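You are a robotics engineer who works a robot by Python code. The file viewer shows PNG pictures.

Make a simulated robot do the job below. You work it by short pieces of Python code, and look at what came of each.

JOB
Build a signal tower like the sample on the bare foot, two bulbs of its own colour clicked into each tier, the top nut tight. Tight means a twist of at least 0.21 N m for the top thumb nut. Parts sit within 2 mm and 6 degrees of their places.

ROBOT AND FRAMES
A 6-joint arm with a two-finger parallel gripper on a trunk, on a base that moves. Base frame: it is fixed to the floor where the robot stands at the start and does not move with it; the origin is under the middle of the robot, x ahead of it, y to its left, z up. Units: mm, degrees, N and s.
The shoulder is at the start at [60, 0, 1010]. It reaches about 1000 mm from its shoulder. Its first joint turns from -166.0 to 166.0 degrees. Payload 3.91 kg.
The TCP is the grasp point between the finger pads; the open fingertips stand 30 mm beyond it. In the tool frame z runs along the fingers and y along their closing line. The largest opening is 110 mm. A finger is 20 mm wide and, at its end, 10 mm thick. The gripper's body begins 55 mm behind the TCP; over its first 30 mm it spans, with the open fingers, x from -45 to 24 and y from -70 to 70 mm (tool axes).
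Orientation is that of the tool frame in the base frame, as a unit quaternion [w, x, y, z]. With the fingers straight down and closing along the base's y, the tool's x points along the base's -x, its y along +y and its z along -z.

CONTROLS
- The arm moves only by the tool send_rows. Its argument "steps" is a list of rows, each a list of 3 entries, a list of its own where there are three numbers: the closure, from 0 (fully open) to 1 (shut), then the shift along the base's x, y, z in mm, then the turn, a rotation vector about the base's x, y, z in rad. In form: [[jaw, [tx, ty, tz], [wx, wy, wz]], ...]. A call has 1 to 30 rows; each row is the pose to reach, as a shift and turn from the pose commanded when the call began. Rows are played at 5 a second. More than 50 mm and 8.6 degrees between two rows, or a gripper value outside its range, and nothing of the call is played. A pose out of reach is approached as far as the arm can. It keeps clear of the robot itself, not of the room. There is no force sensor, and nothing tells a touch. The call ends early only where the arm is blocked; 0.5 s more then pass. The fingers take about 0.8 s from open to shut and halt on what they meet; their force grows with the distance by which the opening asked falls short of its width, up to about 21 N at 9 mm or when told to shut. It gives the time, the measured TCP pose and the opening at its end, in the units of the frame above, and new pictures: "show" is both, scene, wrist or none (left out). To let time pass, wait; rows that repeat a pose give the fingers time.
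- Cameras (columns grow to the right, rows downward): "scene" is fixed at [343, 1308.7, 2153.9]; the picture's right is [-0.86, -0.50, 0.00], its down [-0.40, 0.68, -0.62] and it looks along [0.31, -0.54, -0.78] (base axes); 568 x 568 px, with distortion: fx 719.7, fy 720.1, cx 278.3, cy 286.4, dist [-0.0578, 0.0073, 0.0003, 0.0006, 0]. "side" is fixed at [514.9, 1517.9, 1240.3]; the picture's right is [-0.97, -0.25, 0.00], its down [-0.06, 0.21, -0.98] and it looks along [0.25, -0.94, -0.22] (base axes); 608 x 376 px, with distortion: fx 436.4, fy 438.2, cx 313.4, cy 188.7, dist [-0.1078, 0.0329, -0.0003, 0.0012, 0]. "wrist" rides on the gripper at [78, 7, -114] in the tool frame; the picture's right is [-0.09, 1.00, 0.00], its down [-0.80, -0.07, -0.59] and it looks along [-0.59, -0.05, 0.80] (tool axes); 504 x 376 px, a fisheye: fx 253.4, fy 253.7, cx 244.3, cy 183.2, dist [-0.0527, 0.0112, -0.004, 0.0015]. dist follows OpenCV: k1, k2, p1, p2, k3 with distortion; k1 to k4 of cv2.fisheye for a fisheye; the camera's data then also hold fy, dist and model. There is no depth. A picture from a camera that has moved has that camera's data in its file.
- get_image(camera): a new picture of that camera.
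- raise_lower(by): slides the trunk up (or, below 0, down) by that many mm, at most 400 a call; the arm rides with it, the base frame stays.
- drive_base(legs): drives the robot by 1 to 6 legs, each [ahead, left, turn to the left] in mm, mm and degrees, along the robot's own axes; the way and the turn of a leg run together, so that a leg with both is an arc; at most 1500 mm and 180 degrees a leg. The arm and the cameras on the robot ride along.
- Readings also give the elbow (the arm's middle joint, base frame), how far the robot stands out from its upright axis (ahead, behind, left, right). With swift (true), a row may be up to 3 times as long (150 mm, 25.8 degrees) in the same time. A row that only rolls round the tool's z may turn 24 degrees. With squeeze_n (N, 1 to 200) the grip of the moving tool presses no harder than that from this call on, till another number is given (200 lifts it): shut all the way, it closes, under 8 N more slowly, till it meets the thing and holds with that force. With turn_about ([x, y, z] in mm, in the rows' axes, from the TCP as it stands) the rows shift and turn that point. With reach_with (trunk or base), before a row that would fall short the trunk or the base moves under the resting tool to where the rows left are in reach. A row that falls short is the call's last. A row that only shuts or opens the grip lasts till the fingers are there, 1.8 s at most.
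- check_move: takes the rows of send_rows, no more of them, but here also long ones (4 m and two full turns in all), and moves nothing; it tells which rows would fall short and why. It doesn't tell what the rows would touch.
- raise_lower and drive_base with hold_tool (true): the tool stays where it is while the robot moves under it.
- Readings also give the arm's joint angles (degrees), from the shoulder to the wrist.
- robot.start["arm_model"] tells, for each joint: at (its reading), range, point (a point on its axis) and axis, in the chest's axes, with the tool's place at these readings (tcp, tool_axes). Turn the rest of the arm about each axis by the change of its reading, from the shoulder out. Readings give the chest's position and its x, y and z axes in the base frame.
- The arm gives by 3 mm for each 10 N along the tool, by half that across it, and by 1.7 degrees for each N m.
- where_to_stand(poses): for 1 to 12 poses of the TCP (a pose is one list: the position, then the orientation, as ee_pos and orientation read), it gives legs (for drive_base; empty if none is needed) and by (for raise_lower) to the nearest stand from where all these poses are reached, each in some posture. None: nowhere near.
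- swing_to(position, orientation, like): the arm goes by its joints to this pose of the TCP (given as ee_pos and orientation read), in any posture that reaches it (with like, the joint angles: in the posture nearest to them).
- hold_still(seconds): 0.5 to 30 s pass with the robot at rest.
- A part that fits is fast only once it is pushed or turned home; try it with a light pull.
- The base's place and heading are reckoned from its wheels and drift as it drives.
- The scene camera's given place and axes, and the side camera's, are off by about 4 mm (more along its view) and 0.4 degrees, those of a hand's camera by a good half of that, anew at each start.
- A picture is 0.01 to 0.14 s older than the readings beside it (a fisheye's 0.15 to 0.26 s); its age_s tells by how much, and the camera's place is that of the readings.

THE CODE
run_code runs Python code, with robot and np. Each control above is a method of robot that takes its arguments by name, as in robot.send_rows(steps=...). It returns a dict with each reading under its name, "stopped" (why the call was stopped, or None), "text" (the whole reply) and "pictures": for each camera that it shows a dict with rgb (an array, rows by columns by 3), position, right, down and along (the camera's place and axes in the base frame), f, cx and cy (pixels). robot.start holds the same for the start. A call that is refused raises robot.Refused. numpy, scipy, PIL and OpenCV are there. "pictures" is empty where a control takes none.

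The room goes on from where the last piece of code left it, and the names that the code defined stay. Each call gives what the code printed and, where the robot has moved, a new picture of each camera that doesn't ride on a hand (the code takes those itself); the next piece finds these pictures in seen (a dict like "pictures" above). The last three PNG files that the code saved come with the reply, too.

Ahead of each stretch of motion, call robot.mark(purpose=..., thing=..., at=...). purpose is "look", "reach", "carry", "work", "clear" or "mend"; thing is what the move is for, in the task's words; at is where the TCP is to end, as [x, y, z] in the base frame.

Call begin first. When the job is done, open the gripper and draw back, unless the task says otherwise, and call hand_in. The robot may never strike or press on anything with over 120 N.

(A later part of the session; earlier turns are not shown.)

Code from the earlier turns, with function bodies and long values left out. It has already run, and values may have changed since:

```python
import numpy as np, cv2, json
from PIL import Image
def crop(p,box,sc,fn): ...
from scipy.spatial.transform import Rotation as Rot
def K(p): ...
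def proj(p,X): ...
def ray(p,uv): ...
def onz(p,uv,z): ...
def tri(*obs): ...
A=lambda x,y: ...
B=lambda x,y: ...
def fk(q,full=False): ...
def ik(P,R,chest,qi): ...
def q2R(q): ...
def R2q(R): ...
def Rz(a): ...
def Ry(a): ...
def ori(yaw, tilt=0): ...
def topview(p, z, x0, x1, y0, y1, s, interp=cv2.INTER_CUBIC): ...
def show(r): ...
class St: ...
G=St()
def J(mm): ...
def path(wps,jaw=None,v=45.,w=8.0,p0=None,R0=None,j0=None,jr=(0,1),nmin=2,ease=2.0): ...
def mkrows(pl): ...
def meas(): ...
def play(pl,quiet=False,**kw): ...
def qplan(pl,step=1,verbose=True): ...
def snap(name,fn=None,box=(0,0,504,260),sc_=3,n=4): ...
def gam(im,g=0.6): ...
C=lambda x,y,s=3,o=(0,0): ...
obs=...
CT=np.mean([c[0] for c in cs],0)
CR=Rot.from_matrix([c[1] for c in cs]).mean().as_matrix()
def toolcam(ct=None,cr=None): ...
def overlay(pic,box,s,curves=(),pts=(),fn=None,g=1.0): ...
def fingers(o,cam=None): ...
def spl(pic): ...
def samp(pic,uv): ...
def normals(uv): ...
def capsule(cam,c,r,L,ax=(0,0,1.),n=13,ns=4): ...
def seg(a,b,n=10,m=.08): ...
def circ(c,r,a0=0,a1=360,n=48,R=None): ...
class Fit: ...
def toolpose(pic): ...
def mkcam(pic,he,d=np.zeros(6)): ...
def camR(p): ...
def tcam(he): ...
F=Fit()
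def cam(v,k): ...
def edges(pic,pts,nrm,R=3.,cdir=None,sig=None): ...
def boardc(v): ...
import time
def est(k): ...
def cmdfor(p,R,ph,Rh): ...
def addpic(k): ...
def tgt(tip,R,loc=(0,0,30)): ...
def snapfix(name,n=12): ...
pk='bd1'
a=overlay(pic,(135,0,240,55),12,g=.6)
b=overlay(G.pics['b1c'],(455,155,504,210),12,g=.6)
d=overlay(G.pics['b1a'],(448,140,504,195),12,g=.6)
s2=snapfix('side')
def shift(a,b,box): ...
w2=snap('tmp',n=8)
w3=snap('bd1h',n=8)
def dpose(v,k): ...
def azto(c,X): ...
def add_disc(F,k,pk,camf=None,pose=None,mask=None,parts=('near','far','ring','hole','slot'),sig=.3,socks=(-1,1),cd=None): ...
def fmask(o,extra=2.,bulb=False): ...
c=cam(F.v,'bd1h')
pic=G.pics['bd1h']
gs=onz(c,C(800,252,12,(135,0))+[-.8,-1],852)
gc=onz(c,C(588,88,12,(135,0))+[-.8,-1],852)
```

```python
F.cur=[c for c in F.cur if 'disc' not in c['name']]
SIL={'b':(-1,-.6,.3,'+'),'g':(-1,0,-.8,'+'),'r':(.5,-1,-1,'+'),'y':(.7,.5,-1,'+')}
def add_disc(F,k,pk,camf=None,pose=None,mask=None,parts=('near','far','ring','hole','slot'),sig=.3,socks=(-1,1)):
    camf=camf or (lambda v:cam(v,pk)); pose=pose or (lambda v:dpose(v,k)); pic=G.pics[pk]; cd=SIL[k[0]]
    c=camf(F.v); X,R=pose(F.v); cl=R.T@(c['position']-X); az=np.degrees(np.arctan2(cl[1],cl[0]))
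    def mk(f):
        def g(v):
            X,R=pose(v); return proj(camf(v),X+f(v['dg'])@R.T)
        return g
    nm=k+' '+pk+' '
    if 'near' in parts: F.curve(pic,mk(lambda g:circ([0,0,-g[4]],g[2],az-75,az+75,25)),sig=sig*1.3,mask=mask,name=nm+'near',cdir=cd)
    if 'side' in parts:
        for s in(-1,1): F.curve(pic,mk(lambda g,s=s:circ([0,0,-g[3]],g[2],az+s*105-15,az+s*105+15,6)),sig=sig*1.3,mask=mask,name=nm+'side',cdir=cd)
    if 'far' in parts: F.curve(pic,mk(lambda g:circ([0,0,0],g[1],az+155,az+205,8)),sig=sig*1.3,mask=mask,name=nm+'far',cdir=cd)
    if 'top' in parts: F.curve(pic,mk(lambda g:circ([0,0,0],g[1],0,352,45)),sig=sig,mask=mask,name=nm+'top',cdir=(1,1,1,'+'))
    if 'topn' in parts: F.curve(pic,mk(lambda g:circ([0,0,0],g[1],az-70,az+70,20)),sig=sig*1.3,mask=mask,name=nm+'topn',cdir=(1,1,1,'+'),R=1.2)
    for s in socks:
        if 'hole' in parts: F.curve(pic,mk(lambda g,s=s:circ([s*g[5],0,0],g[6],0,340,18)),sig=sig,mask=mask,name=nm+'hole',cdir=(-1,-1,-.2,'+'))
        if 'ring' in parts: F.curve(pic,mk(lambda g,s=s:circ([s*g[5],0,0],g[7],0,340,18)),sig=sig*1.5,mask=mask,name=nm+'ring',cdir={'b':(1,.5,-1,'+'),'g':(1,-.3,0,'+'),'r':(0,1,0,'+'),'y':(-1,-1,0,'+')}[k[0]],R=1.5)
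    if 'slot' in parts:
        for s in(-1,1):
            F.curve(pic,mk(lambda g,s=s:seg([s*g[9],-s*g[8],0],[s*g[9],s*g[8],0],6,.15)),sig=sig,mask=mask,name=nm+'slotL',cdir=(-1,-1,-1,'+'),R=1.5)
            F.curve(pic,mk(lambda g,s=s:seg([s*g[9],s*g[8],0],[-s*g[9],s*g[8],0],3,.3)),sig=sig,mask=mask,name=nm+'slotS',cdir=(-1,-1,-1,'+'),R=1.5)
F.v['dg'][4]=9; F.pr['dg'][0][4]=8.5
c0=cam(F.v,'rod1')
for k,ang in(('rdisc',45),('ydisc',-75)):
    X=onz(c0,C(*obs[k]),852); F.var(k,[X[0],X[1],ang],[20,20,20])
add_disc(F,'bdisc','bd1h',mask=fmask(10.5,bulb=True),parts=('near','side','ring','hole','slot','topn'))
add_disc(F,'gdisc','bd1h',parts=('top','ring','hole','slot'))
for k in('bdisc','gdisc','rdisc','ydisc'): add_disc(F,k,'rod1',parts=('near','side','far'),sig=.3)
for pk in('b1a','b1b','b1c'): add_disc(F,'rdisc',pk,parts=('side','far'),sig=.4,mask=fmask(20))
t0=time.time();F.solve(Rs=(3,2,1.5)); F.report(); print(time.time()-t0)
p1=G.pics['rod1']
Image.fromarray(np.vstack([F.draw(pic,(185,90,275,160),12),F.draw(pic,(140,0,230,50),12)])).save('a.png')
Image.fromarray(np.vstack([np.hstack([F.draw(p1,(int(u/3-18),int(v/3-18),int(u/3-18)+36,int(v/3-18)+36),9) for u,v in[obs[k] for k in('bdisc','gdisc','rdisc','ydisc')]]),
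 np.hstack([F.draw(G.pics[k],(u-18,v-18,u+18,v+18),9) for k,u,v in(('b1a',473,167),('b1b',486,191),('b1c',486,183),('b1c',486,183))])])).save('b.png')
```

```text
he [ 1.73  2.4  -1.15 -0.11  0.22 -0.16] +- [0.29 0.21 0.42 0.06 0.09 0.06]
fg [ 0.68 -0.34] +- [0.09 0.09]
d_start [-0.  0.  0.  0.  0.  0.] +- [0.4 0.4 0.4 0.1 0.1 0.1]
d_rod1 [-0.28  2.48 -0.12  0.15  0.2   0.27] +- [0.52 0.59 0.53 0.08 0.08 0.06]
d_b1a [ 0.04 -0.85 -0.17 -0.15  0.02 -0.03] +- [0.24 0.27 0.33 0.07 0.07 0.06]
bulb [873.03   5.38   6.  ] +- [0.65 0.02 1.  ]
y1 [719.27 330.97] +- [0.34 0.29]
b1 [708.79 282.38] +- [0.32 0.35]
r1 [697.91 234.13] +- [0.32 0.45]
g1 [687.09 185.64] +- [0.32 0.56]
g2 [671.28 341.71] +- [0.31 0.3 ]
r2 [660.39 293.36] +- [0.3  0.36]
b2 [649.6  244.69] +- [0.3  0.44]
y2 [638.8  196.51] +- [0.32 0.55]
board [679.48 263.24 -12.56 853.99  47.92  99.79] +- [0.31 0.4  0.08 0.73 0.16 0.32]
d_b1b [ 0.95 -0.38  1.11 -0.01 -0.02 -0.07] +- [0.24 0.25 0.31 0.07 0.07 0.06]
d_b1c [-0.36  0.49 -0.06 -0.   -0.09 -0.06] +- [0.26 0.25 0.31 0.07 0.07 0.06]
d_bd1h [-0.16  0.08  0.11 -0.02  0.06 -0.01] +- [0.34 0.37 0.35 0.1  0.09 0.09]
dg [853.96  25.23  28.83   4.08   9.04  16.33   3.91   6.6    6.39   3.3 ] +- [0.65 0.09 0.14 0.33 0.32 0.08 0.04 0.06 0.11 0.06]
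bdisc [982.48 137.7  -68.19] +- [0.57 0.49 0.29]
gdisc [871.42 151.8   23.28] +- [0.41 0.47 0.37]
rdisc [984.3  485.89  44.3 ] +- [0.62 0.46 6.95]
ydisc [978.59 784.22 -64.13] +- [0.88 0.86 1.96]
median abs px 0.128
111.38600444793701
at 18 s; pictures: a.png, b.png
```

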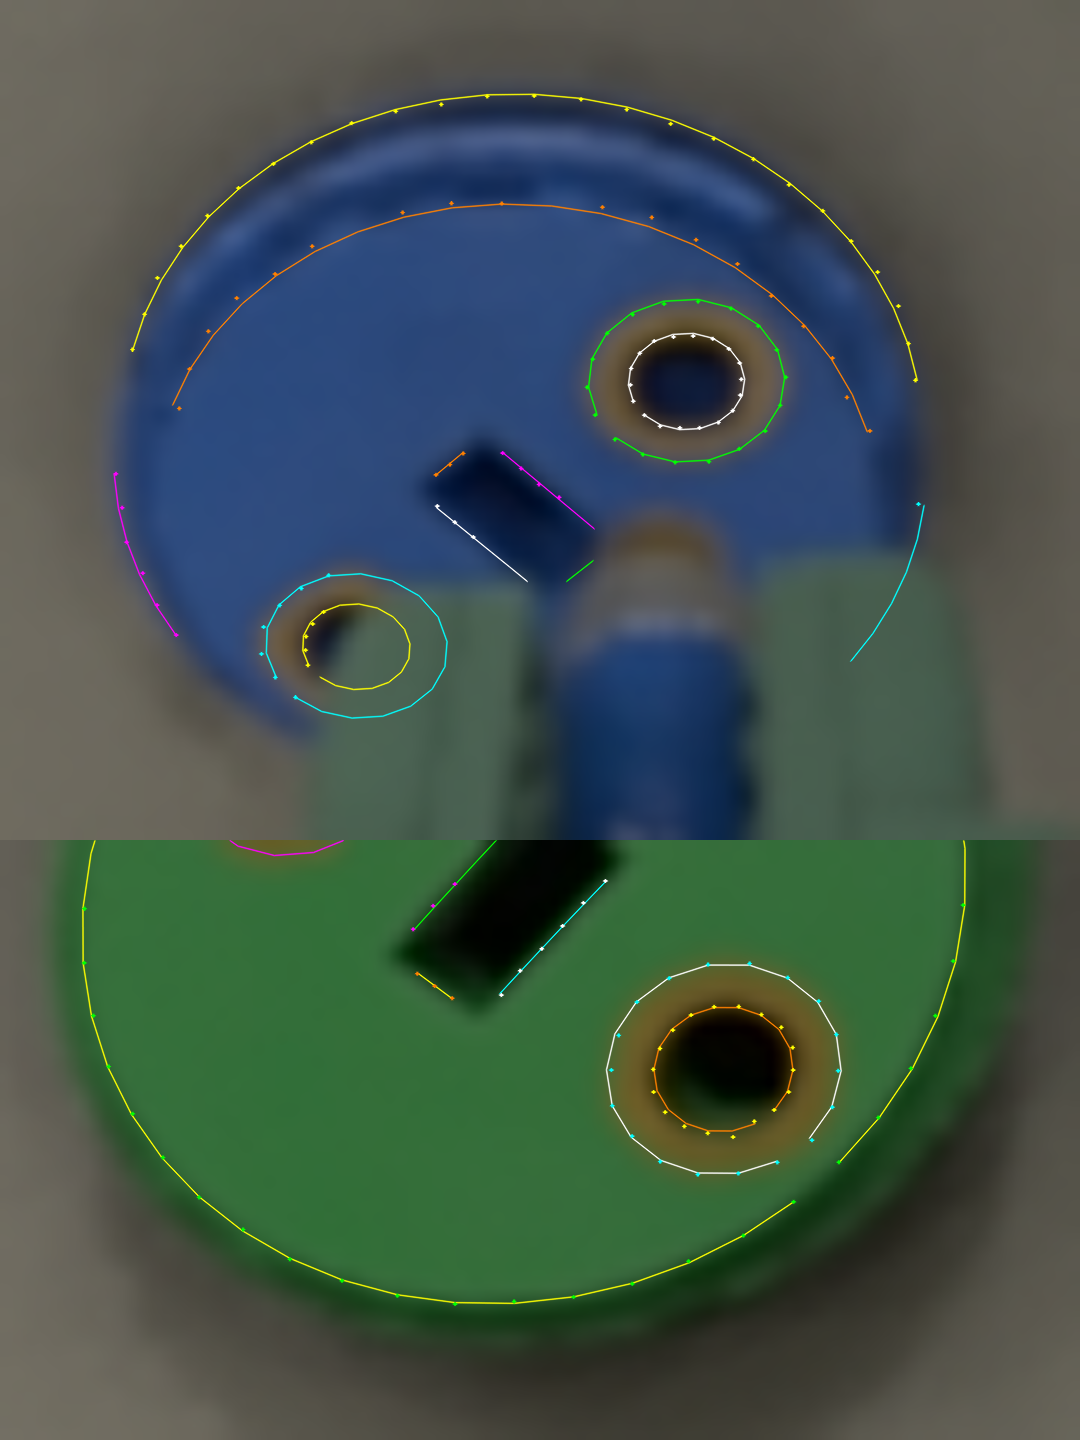

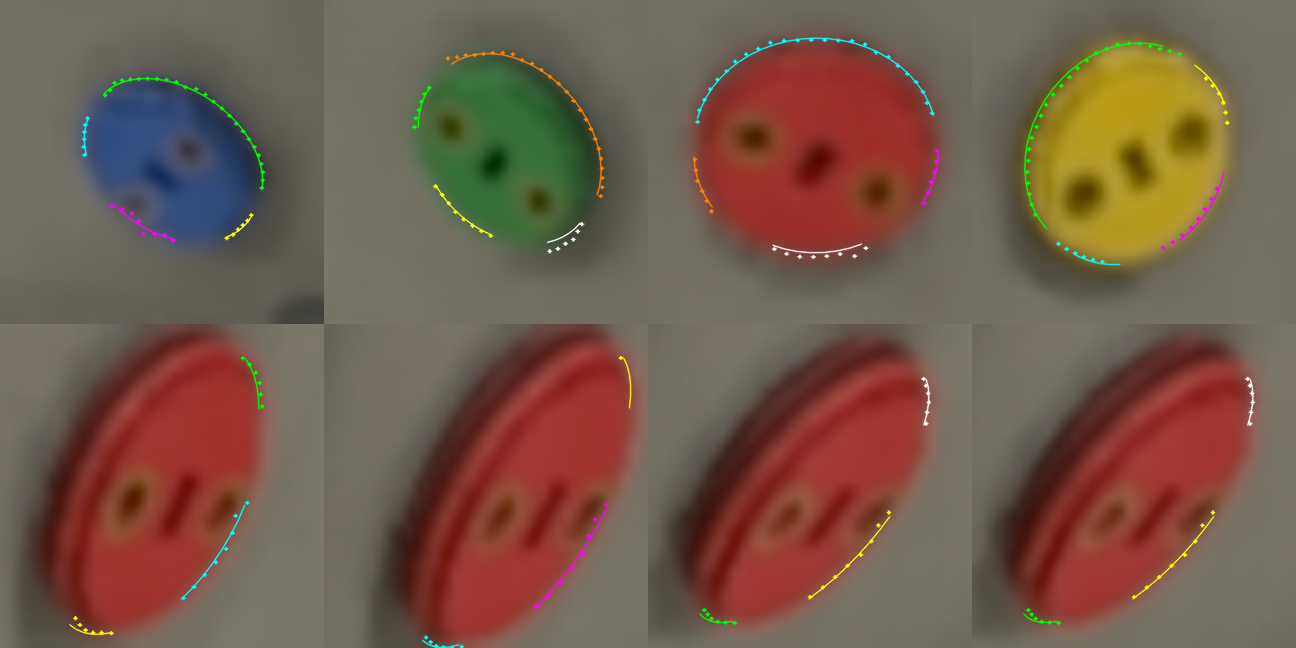

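```python
class Rec(dict):
    def __init__(s,d): super().__init__(d); s.used=set()
    def __getitem__(s,k): s.used.add(k); return super().__getitem__(k)
def _solve(s,Rs=(4,2.5,1.5),nit=4,only=None):
    keys=[k for k in s.keys() if only is None or k in only]; idx={};n=0
    for k in keys: idx[k]=n; n+=len(s.v[k])
    terms=[]
    for c in s.cur:
        if 'dep' not in c: rc=Rec(s.v); c['fn'](rc); c['dep']=rc.used
        if c['dep']&set(keys): terms.append(c)
    exts=[]
    for f in s.ext:
        rc=Rec(s.v); f(rc); exts.append((f,rc.used))
    for R in Rs:
        for c in terms:
            uv=c['fn'](s.v); nn=normals(uv); off,st=edges(c['pic'],uv,nn,min(c['R'] or R,max(R,1.2)),c['cdir'])
            ok=(st>c['minst'])&(uv[:,0]>2)&(uv[:,0]<c['pic']['f32'].shape[1]-3)&(uv[:,1]>2)&(uv[:,1]<c['pic']['f32'].shape[0]-3)
            if c['mask'] is not None: ok&=c['mask'](uv)
            c.update(q=uv+nn*off[:,None],n=nn,ok=ok,st=st)
        fs=[(lambda v,c=c:(((c['fn'](v)-c['q'])*c['n']).sum(1)/c['sig'])[c['ok']],c['dep'],True) for c in terms if c['ok'].any()]+[(lambda v,f=f:np.atleast_1d(f(v)).ravel(),d,False) for f,d in exts]
        Js=[];es=[];rob=[]
        for f,dep,rb in fs:
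            e=f(s.v); Jm=np.zeros((len(e),n))
            for k in dep:
                if k in idx:
                    for i in range(len(s.v[k])):
                        v=dict(s.v); v[k]=s.v[k].copy(); v[k][i]+=1e-3; Jm[:,idx[k]+i]=(f(v)-e)/1e-3
            Js.append(Jm); es.append(e); rob.append(np.full(len(e),rb))
        for k,(m,sg) in s.pr.items():
            if k in idx:
                L=len(m); Jm=np.zeros((L,n)); Jm[:,idx[k]:idx[k]+L]=np.diag(np.ones(L)/sg); Js.append(Jm); es.append((s.v[k]-m)/sg); rob.append(np.zeros(L,bool))
        Jm=np.vstack(Js); e=np.concatenate(es); rob=np.concatenate(rob); d=np.zeros(n)
        for it in range(12):
            r_=e+Jm@d; sc2=2*(9 if it<2 else 1); wt=np.where(rob,1/(1+r_*r_/sc2),1.)
            H=Jm.T@(Jm*wt[:,None])+1e-6*np.eye(n); d=-np.linalg.solve(H,Jm.T@(wt*e))
        for k in keys: s.v[k]=s.v[k]+d[idx[k]:idx[k]+len(s.v[k])]
    sdv=np.sqrt(np.diag(np.linalg.inv(H))); s.sd=getattr(s,'sd',{})
    for k in keys: s.sd[k]=sdv[idx[k]:idx[k]+len(s.v[k])]
    return s
Fit.solve=_solve
def _report(s,keys=None,curves=None):
    for k in keys or s.keys(): print(k,s.v[k].round(2),'+-',s.sd[k].round(2) if k in s.sd else '')
    for c in s.cur:
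        if curves and curves in c['name'] and 'q' in c and c['ok'].any():
            e=((c['fn'](s.v)-c['q'])*c['n']).sum(1)[c['ok']]; print('  ',c['name'],len(e),'mean %.2f rms %.2f'%(e.mean(),np.sqrt((e**2).mean())))
Fit.report=_report
t0=time.time(); F.solve(Rs=(1.5,1.5)); print(time.time()-t0); F.report(['he','dg','bulb','board','bdisc'])
c=cam(F.v,'b1c'); HB=(np.array([*F.v['b1'],F.v['bulb'][0]])-c['tp'])@c['tR']; HA=c['tR'][2]; print(HB,HA)
tc=tcam(F.v['he']); RB=c['tR'].T
cs_=[proj(tc,capsule(tc,HB,5.4,8,HA))]+[proj(tc,circ(HB-HA*L,r_,R=RB)) for L,r_ in((14,4.5),(19.2,4.5),(26,3.4))]
Image.fromarray(np.hstack([overlay(pic,(220,125,260,175),18,g=.6),overlay(pic,(220,125,260,175),18,cs_,g=.6)])).save('a.png')
```

```text
1.7539584636688232
he [ 1.78  2.35 -1.19 -0.13  0.21 -0.16] +- [0.28 0.21 0.4  0.06 0.09 0.06]
dg [854.22  25.17  28.72   3.99   9.05  16.29   3.91   6.59   6.37   3.29] +- [0.63 0.09 0.13 0.33 0.31 0.07 0.04 0.06 0.11 0.06]
bulb [873.11   5.38   6.  ] +- [0.63 0.02 1.  ]
board [679.5  263.3  -12.57 854.08  47.9   99.73] +- [0.3  0.4  0.08 0.71 0.15 0.32]
bdisc [982.22 137.95 -68.24] +- [0.56 0.48 0.28]
[-2.05843962  0.1880977  20.57296116] [-0.17419972  0.00153273 -0.98470915]
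at 18 s; pictures: a.png
```

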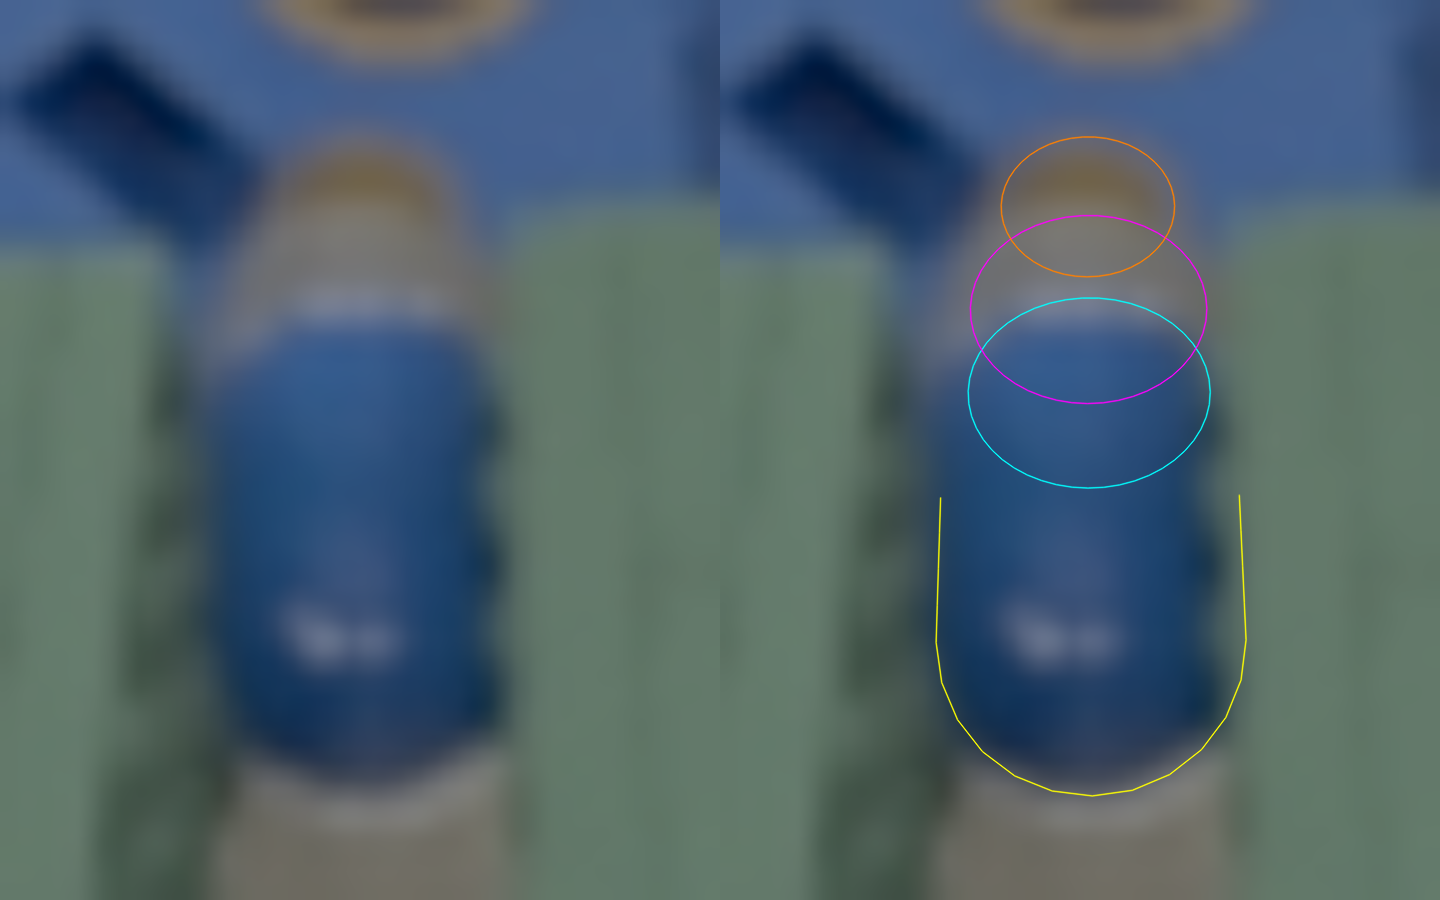

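```python
def rest(name,fn=None,n=8,**kw):
    G.r=robot.hold_still(seconds=0.5); snap(name,fn,n=n,**kw); return addpic(name)
HB[1]=0.0
PIN=HB-HA*26
def sock(k,s): X,R=dpose(F.v,k); return X+R@[s*F.v['dg'][5],0,0]
def upright(R,a):
    # smallest turn of R that makes the tool-frame axis a point straight up
    u=R@a; ax=np.cross(u,[0,0,1.]); return Rot.from_rotvec(ax/np.linalg.norm(ax)*np.arcsin(np.linalg.norm(ax))).as_matrix()@R
ph,Rh=est('bd1h'); Rt=upright(Rh,HA); s_=sock('bdisc',-1); print(s_,ph+Rh@PIN)
pc,Rc=cmdfor(s_+[0,0,3.5]-Rt@PIN,Rt,ph,Rh)
play(path([(pc+[0,0,8],Rc),(pc,Rc)],v=15)); pic=rest('bd2'); 
tc=tcam(F.v['he'])
def bulbcurves(): return [proj(tc,capsule(tc,HB,5.4,8,HA))]+[proj(tc,circ(HB-HA*L,r_,R=RB)) for L,r_ in((19.2,4.5),(26,3.4))]
c=cam(F.v,'bd2')
Image.fromarray(np.hstack([overlay(pic,(175,90,275,180),7,g=.7),overlay(pic,(175,90,275,180),7,bulbcurves()+[proj(c,circ(s_,r_)) for r_ in(3.9,6.6)],g=.7)])).save('a.png')
```

```text
[976.18123194 153.08062821 854.22325817] [970.8179163  153.53219608 881.92477817]
t 19.6 stop None pos [972.3 153.  904.7] err [-0.4 -0.5  0.6] rot [ 0.07  0.18 -0.12] open 10.6 q [21.7, 67.7, 0.0, 47.1, 3.8, 55.8, -20.0] chest [354.6, 615.7, 1100.1]
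at 20 s; pictures: scene, side, a.png
```

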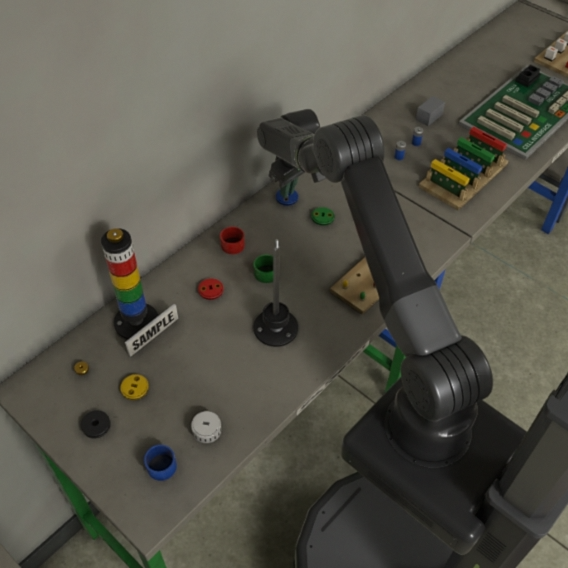

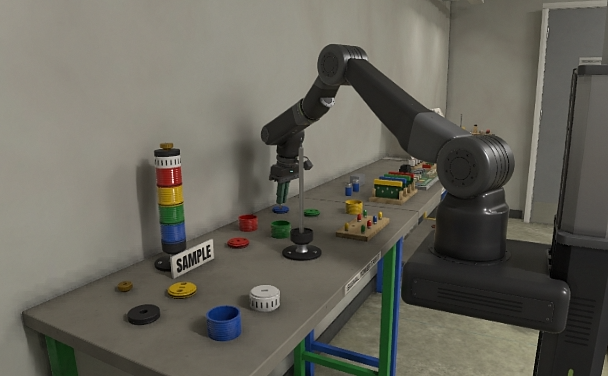

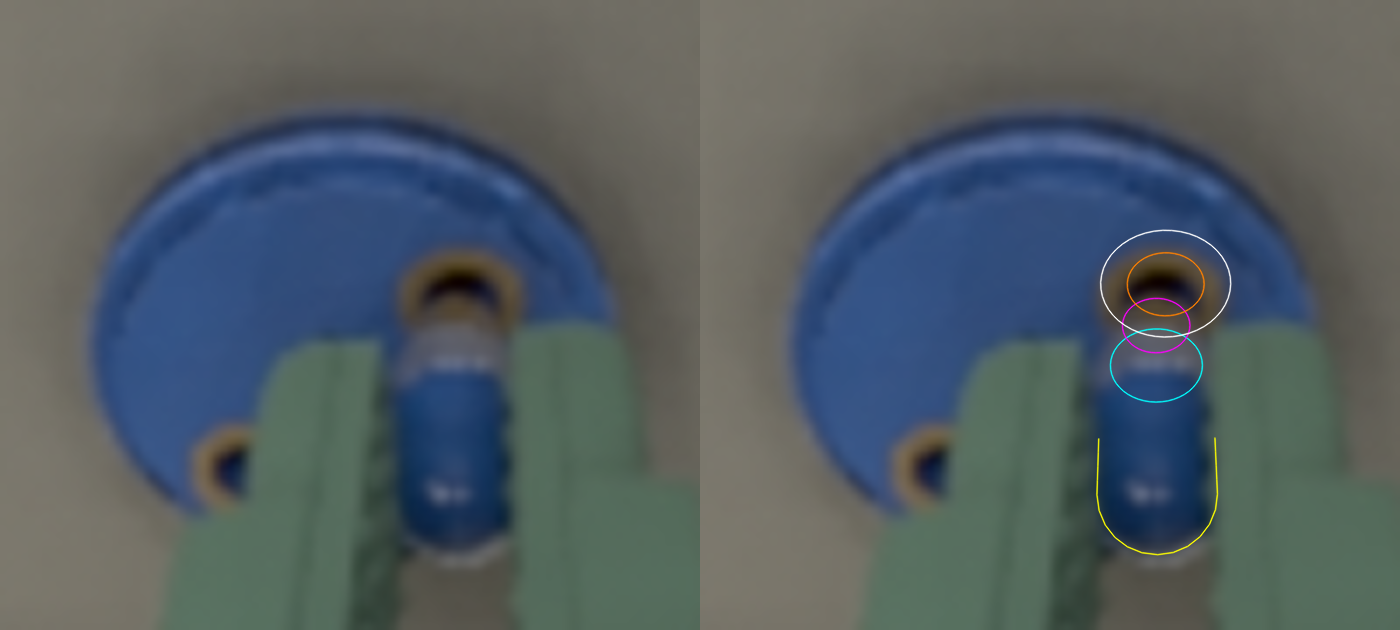

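```python
F.v['d_bd2'][:3]=[-1.5,0.8,-0.5]
F.pr['d_bd2']=(np.zeros(6),np.array([.6,.6,.6,.1,.1,.1])); F.pr['d_bd1h']=(np.zeros(6),np.array([.6,.6,.6,.1,.1,.1]))
add_disc(F,'bdisc','bd2',mask=fmask(10.5,bulb=True),parts=('near','side','ring','hole','topn'))
F.solve(Rs=(3,2,1.5),only=['d_bd2']); F.solve(Rs=(1.5,1.5)); F.report(['he','dg','bulb','board','bdisc','d_bd1h','d_bd2'],curves='bd2')
F.draw(pic,(175,90,275,180),12,'a.png')
for k in('bd1h','bd2'):
    x=G.pics[k]; R2=camR(x).T@CR; p2=x['position']-R2@CT
    print(k,'read-cmd',(x['tp']-x['cp']).round(1),'cam-cmd',(p2-x['cp']).round(1),'rot',Rot.from_matrix(x['tR']@x['cR'].T).as_rotvec(degrees=True).round(2),Rot.from_matrix(R2@x['cR'].T).as_rotvec(degrees=True).round(2), 'fit-cmd',(est(k)[0]-x['cp']).round(1))
c=cam(F.v,'b1c'); print((np.array([*F.v['b1'],F.v['bulb'][0]])-c['tp'])@c['tR'])
ph,Rh=est('bd2'); print('pin - socket',ph+Rh@PIN-sock('bdisc',-1))
```

```text
he [ 1.79  2.41 -1.21 -0.11  0.21 -0.15] +- [0.28 0.2  0.4  0.06 0.09 0.06]
dg [853.89  25.3   28.82   4.17   8.8   16.34   3.92   6.57   6.41   3.31] +- [0.63 0.08 0.12 0.28 0.25 0.07 0.04 0.05 0.11 0.06]
bulb [872.95   5.39   6.  ] +- [0.63 0.02 1.  ]
board [679.6  263.11 -12.56 853.87  47.97  99.91] +- [0.3  0.4  0.08 0.71 0.15 0.32]
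bdisc [982.95 137.4  -68.18] +- [0.56 0.48 0.22]
d_bd1h [ 0.26 -0.17  0.14 -0.03  0.05 -0.  ] +- [0.37 0.4  0.41 0.1  0.09 0.09]
d_bd2 [-1.03  0.59 -0.34  0.02  0.04 -0.02] +- [0.38 0.4  0.42 0.1  0.1  0.1 ]
   bdisc bd2 near 24 mean -0.07 rms 0.21
   bdisc bd2 side 6 mean -0.14 rms 0.20
   bdisc bd2 topn 17 mean 0.33 rms 0.54
   bdisc bd2 hole 2 mean 0.08 rms 0.09
   bdisc bd2 ring 10 mean -0.14 rms 0.19
   bdisc bd2 hole 5 mean -0.08 rms 0.21
   bdisc bd2 ring 5 mean -0.12 rms 0.20
bd1h read-cmd [-2.4  1.6 -0.4] cam-cmd [-1.1  0.2 -0.4] rot [-0.19 -0.04 -0.16] [-0.07 -0.03 -0.13] fit-cmd [-1.5  0.8 -0.3]
bd2 read-cmd [-0.1 -0.7  0.2] cam-cmd [ 0.9 -1.1 -1.1] rot [ 0.08  0.29 -0.12] [-0.08  0.16 -0.23] fit-cmd [-0.6 -0.3 -0.8]
[-2.1567838   0.17589412 20.72179213]
pin - socket [ 0.37391245 -0.78924637  3.4868748 ]
at 20 s; pictures: a.png
```

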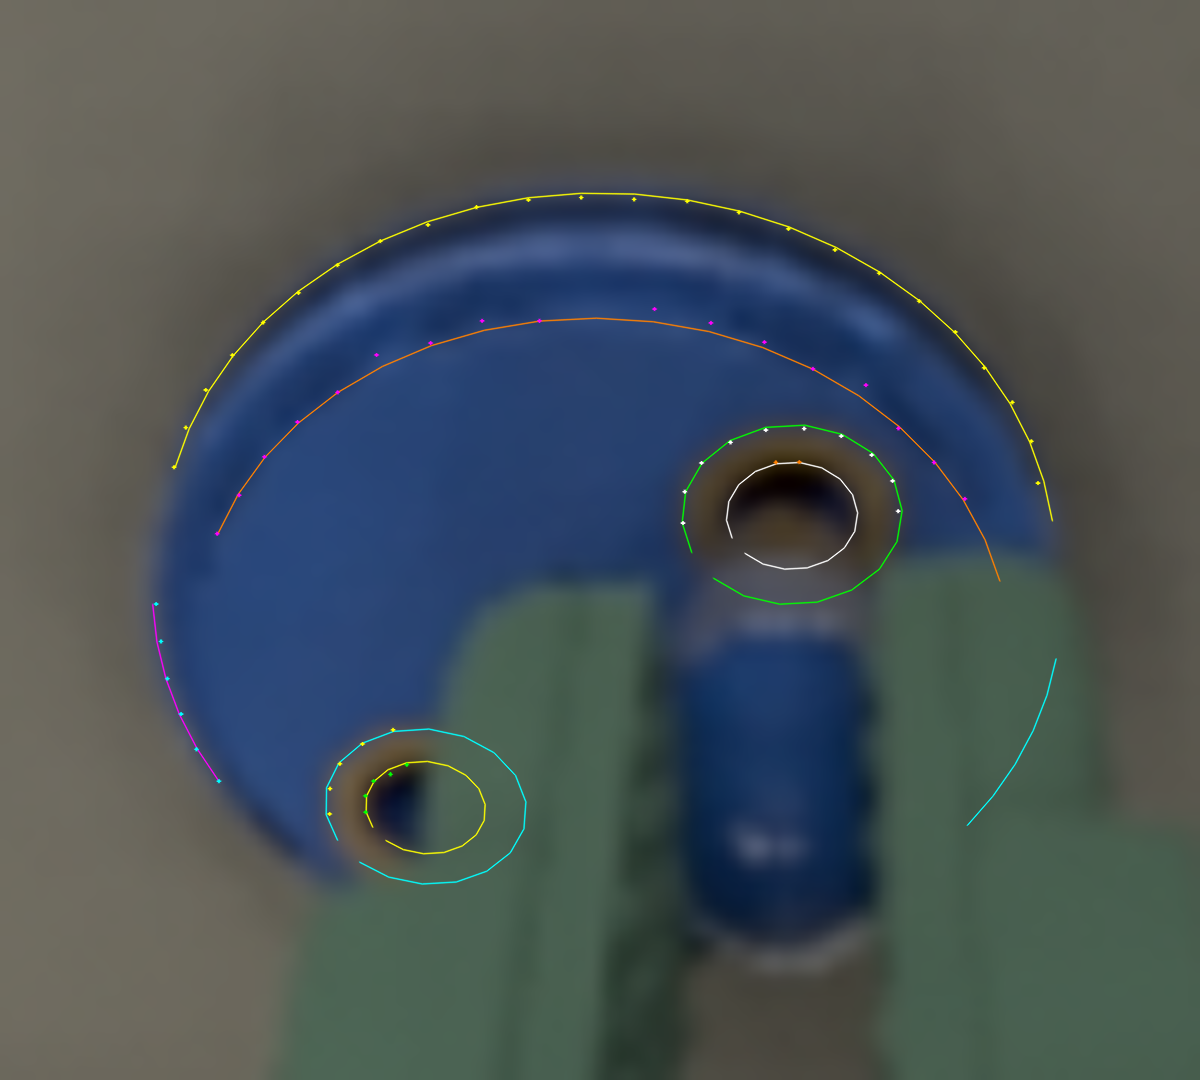

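```python
c=cam(F.v,'b1c'); HB=(np.array([*F.v['b1'],F.v['bulb'][0]])-c['tp'])@c['tR']; HB[1]=0.05; PIN=HB-HA*26
ph,Rh=est('bd2'); e=ph+Rh@PIN-sock('bdisc',-1); print(e)
p1_=G.p-[e[0],e[1],1.0]; p2_=G.p-e+[0,0,-3]
play([(1.,p1_,G.R),(1.,p1_-[0,0,1.5],G.R),(1.,(p1_+p2_)/2-[0,0,1],G.R),(1.,p2_,G.R)])
def discview(name,k,bulb=True,o=10.5,parts=('near','side','ring','hole','topn'),newpose=False):
    pic=rest(name); F.pr['d_'+name]=(np.zeros(6),np.array([.6,.6,.6,.1,.1,.1]))
    add_disc(F,k,name,mask=fmask(o,bulb=bulb),parts=parts)
    F.solve(Rs=(4,3,2,1.5),only=['d_'+name]); ph,Rh=est(name); print(name,'fit-cmd',(ph-G.p).round(2),'d',F.v['d_'+name].round(2)); return pic
pic=discview('bd3','bdisc'); ph,Rh=est('bd3'); print('pin - socket',ph+Rh@PIN-sock('bdisc',-1))
Image.fromarray(np.hstack([overlay(pic,(175,90,275,180),7,g=.7),F.draw(pic,(175,90,275,180),7)])).save('a.png')
```

```text
[ 0.50528219 -0.77523658  3.3569981 ]
t 21.2 stop None pos [971.9 153.9 899.7] err [-0.3 -0.4  2. ] rot [ 0.08  0.29 -0.12] open 10.6 q [21.6, 68.2, 0.0, 47.0, 3.9, 55.4, -20.0] chest [354.3, 615.9, 1100.1]
bd3 fit-cmd [-0.69 -0.31  1.06] d [-0.42  0.42 -0.71  0.04  0.03 -0.01]
pin - socket [-0.06380972  0.09794451 -1.19247653]
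at 22 s; pictures: scene, side, a.png
```

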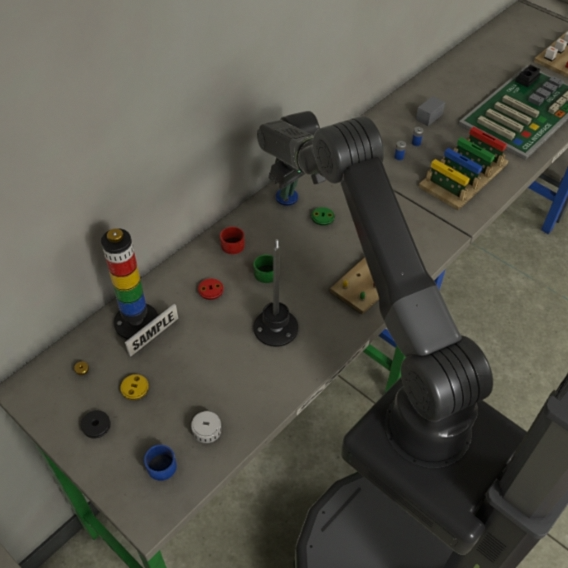

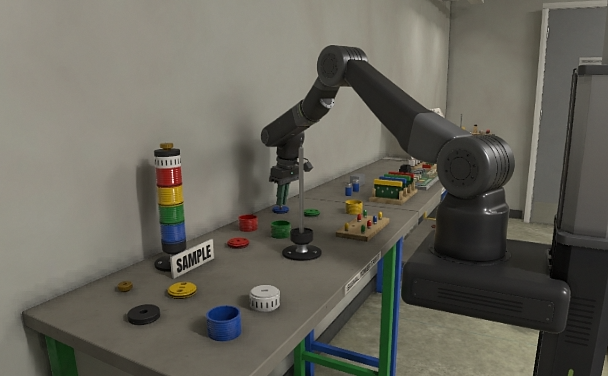

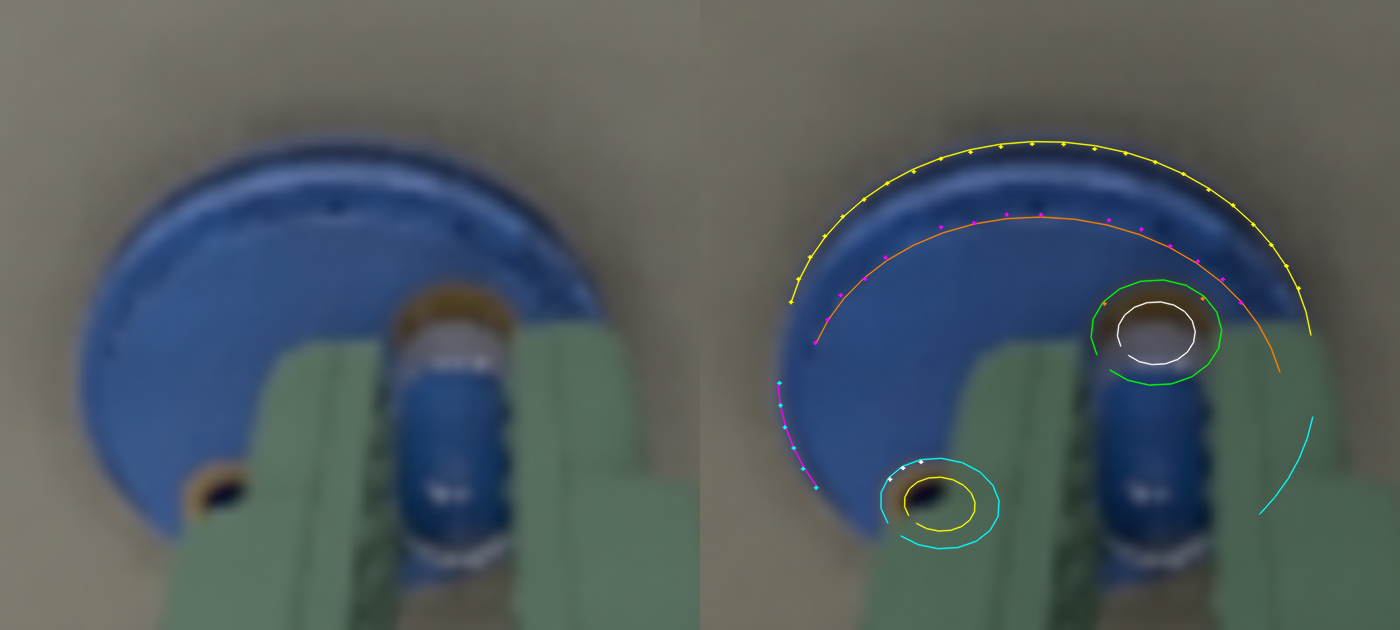

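```python
robot.mark(purpose='work',thing='blue bulb',at=[972,154,893])
z0=G.p.copy()
play([(1.,z0-[0,0,d],G.R) for d in(1.3,2.6,4)])
pic=discview('bd4','bdisc'); ph,Rh=est('bd4'); print('pin - socket',ph+Rh@PIN-sock('bdisc',-1), meas()[0]-G.p)
Image.fromarray(np.hstack([overlay(pic,(175,90,275,180),7,g=.7),F.draw(pic,(175,90,275,180),7)])).save('a.png')
```

```text
t 22.6 stop None pos [972.2 154.  897.9] err [ 0.  -0.3  4.2] rot [ 0.07  0.18 -0.12] open 10.6 q [21.6, 68.5, 0.0, 47.0, 3.9, 55.2, -20.0] chest [354.0, 616.1, 1100.1]
bd4 fit-cmd [-0.72 -0.25  2.96] d [-0.68  0.5  -0.5   0.02  0.03 -0.01]
pin - socket [-0.03671585  0.09824524 -3.27929666] [ 0.01670477 -0.39926217  4.19991517]
at 23 s; pictures: scene, side, a.png
```

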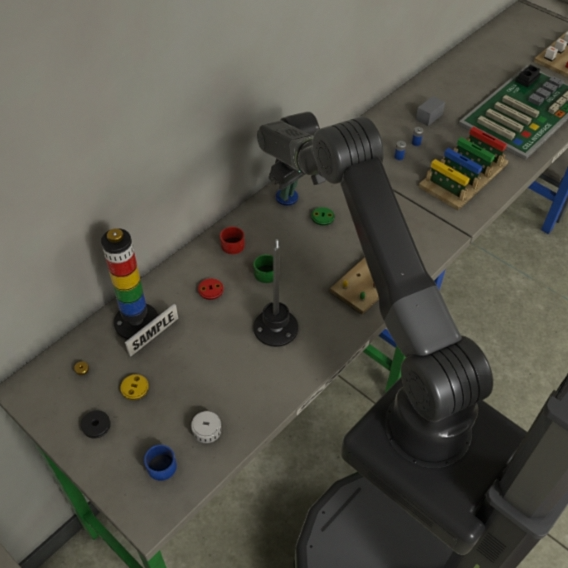

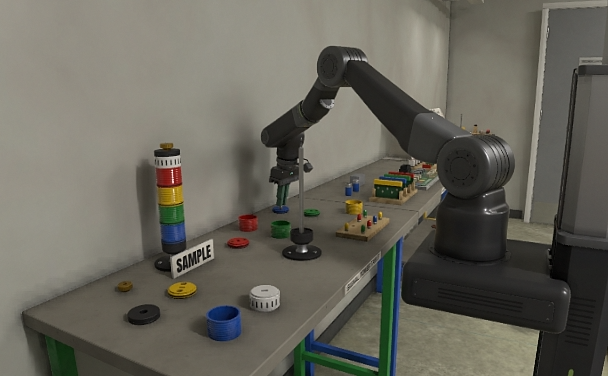

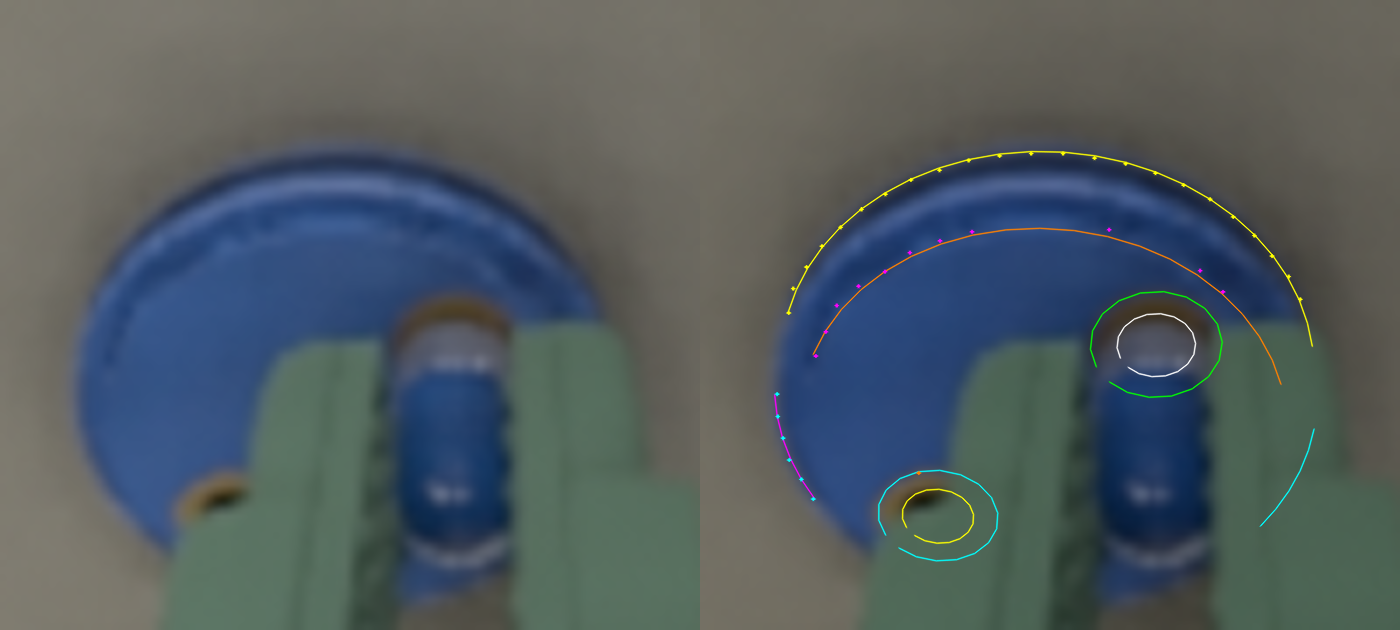

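```python
z0=G.p.copy()
play([(1.,z0-[0,0,d],G.R) for d in(1.7,3.4,5)])
pic=discview('bd5','bdisc',parts=('near','side','topn')); ph,Rh=est('bd5'); print('pin - socket',ph+Rh@PIN-sock('bdisc',-1), meas()[0]-G.p)
Image.fromarray(np.hstack([overlay(pic,(175,90,275,180),7,g=.7),F.draw(pic,(175,90,275,180),7)])).save('a.png')
```

```text
t 23.9 stop None pos [972.4 153.  893.6] err [ 0.2 -1.3  4.9] rot [ 0.04  0.07 -0.  ] open 10.6 q [21.7, 68.8, 0.0, 47.0, 4.0, 54.8, -20.2] chest [354.2, 616.2, 1100.1]
bd5 fit-cmd [-0.77 -0.29  3.54] d [-1.02  0.81 -0.62  0.02  0.04 -0.  ]
pin - socket [ 0.03166857  0.14207751 -7.69180595] [ 0.21670477 -1.29926217  4.89991517]
at 24 s; pictures: scene, side, a.png
```

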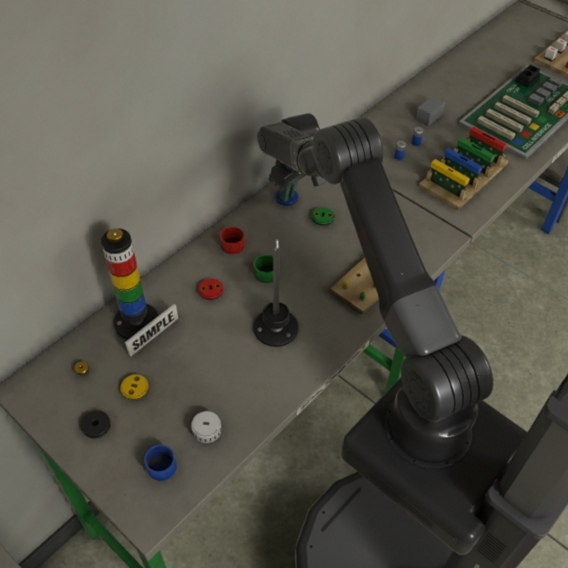

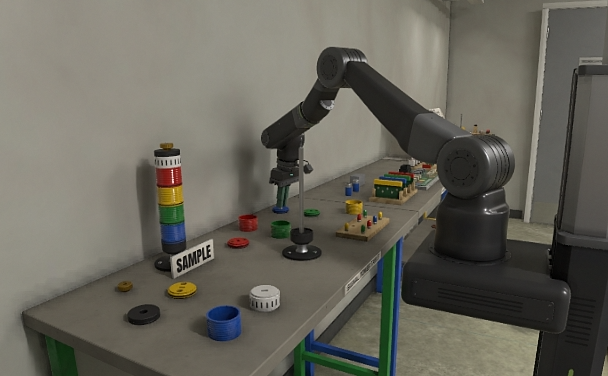

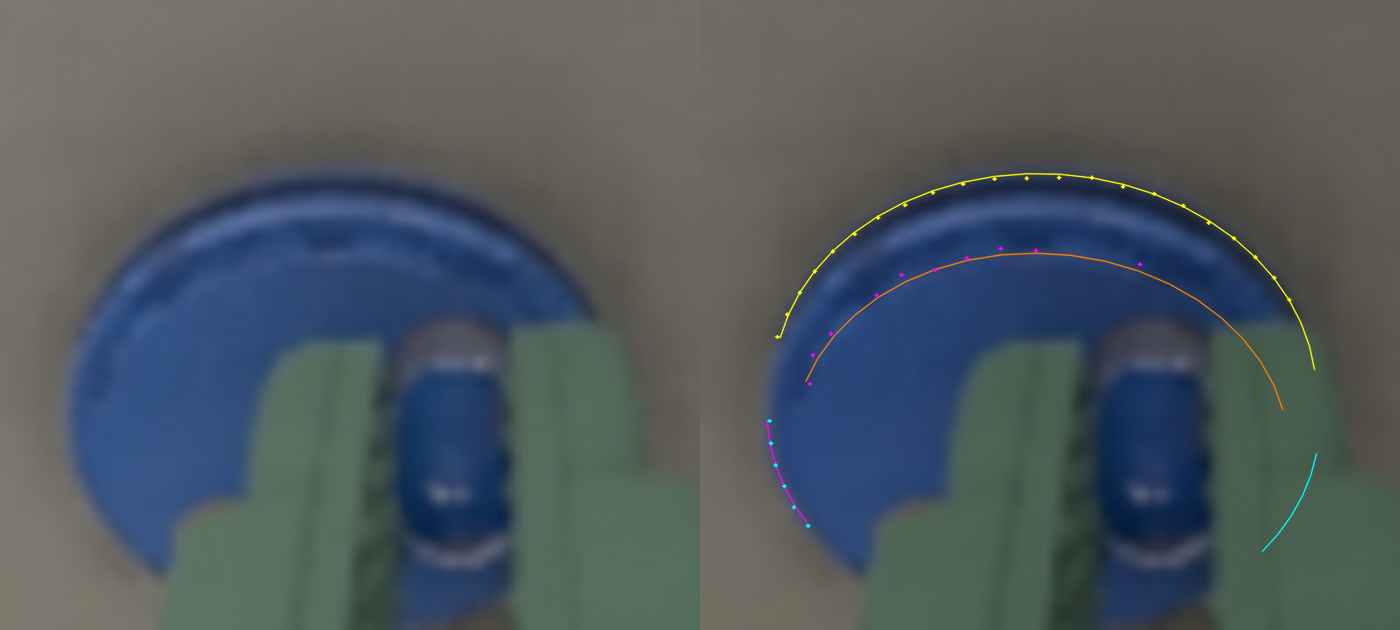

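```python
z0=G.p.copy()
play([(1.,z0-[0,0,d],G.R) for d in(1.5,3)])
pic=discview('bd6','bdisc',parts=('near','side','topn')); ph,Rh=est('bd6'); print('pin - socket',ph+Rh@PIN-sock('bdisc',-1), meas()[0]-G.p)
print(shift(G.pics['bd5'],pic,(185,108,260,134)),shift(G.pics['bd5'],pic,(231,138,248,172)),shift(G.pics['bd2'],pic,(232,141,247,168)))
Image.fromarray(np.hstack([overlay(G.pics['bd5'],(175,90,275,180),7,g=.7),overlay(pic,(175,90,275,180),7,g=.7)])).save('a.png')
```

```text
t 24.9 stop None pos [972.4 153.  893.5] err [ 0.2 -1.3  7.8] rot [ 0.05 -0.05 -0.23] open 10.6 q [21.7, 68.9, 0.0, 46.9, 4.1, 54.8, -20.3] chest [352.8, 616.6, 1100.6]
bd6 fit-cmd [-0.79 -0.35  6.3 ] d [-1.03  0.83 -0.73  0.03  0.03 -0.  ]
pin - socket [ 0.08037981 -0.00281511 -7.922546  ] [ 0.21670477 -1.39926217  7.79991517]
[0.15 0.02] [-0.04  0.06] [ 0.04 -0.13]
at 25 s; pictures: scene, side, a.png
```

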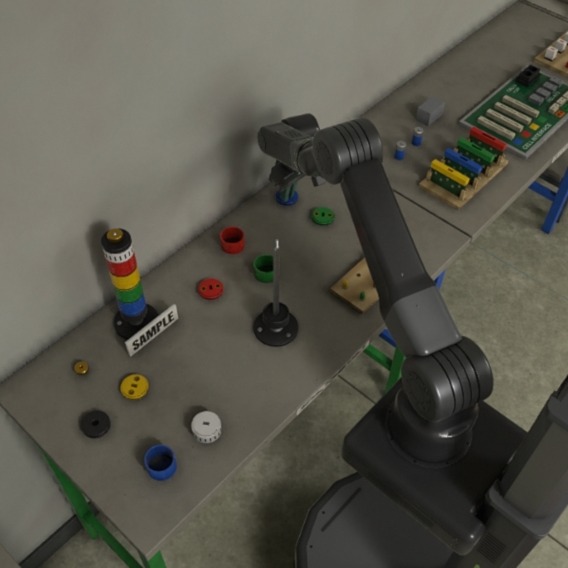

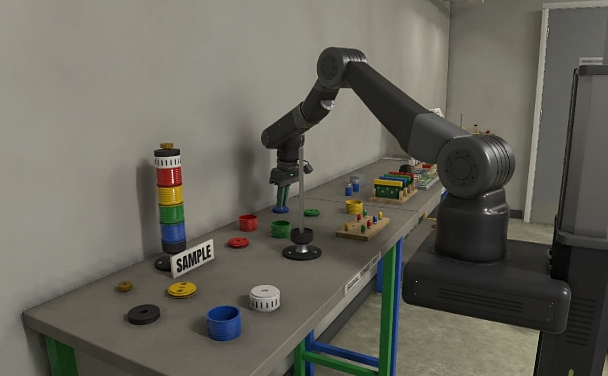

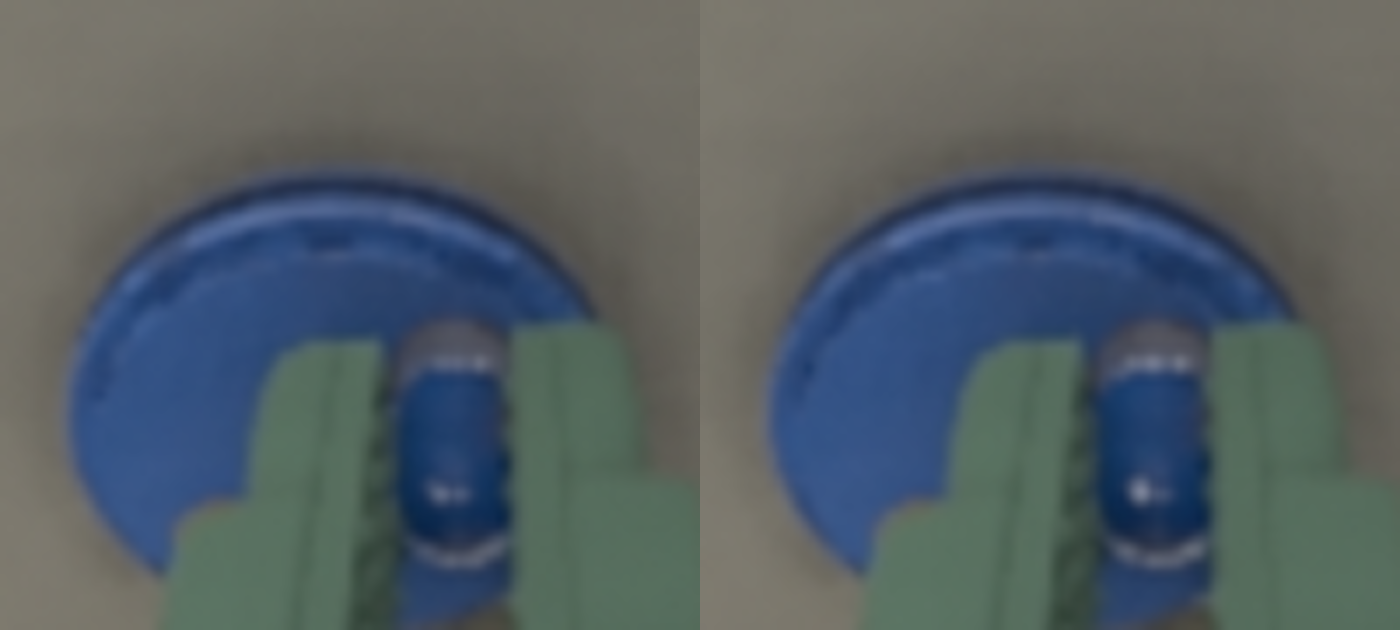

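```python
z0=G.p.copy(); SEAT=z0+[0,0,7.1]
play([(1.,z0+[0,0,d],G.R) for d in(4,8,10.5,10.5,10.5)])
pic=snap('bd7',n=8)
print(shift(G.pics['bd6'],pic,(185,108,260,134)),shift(G.pics['bd6'],pic,(150,5,200,40)))
Image.fromarray(np.hstack([overlay(G.pics['bd6'],(175,90,275,180),7,g=.7),overlay(pic,(175,90,275,180),7,g=.7)])).save('a.png')
```

```text
t 26.5 stop None pos [971.3 152.5 896.6] err [-0.9 -1.8  0.4] rot [ 0.09  0.18 -0.34] open 10.6 q [21.7, 68.3, 0.0, 47.2, 4.1, 55.1, -20.2] chest [353.3, 616.4, 1097.8]
[-0.09 -0.18] [2.44 0.46]
at 27 s; pictures: scene, side, a.png
```

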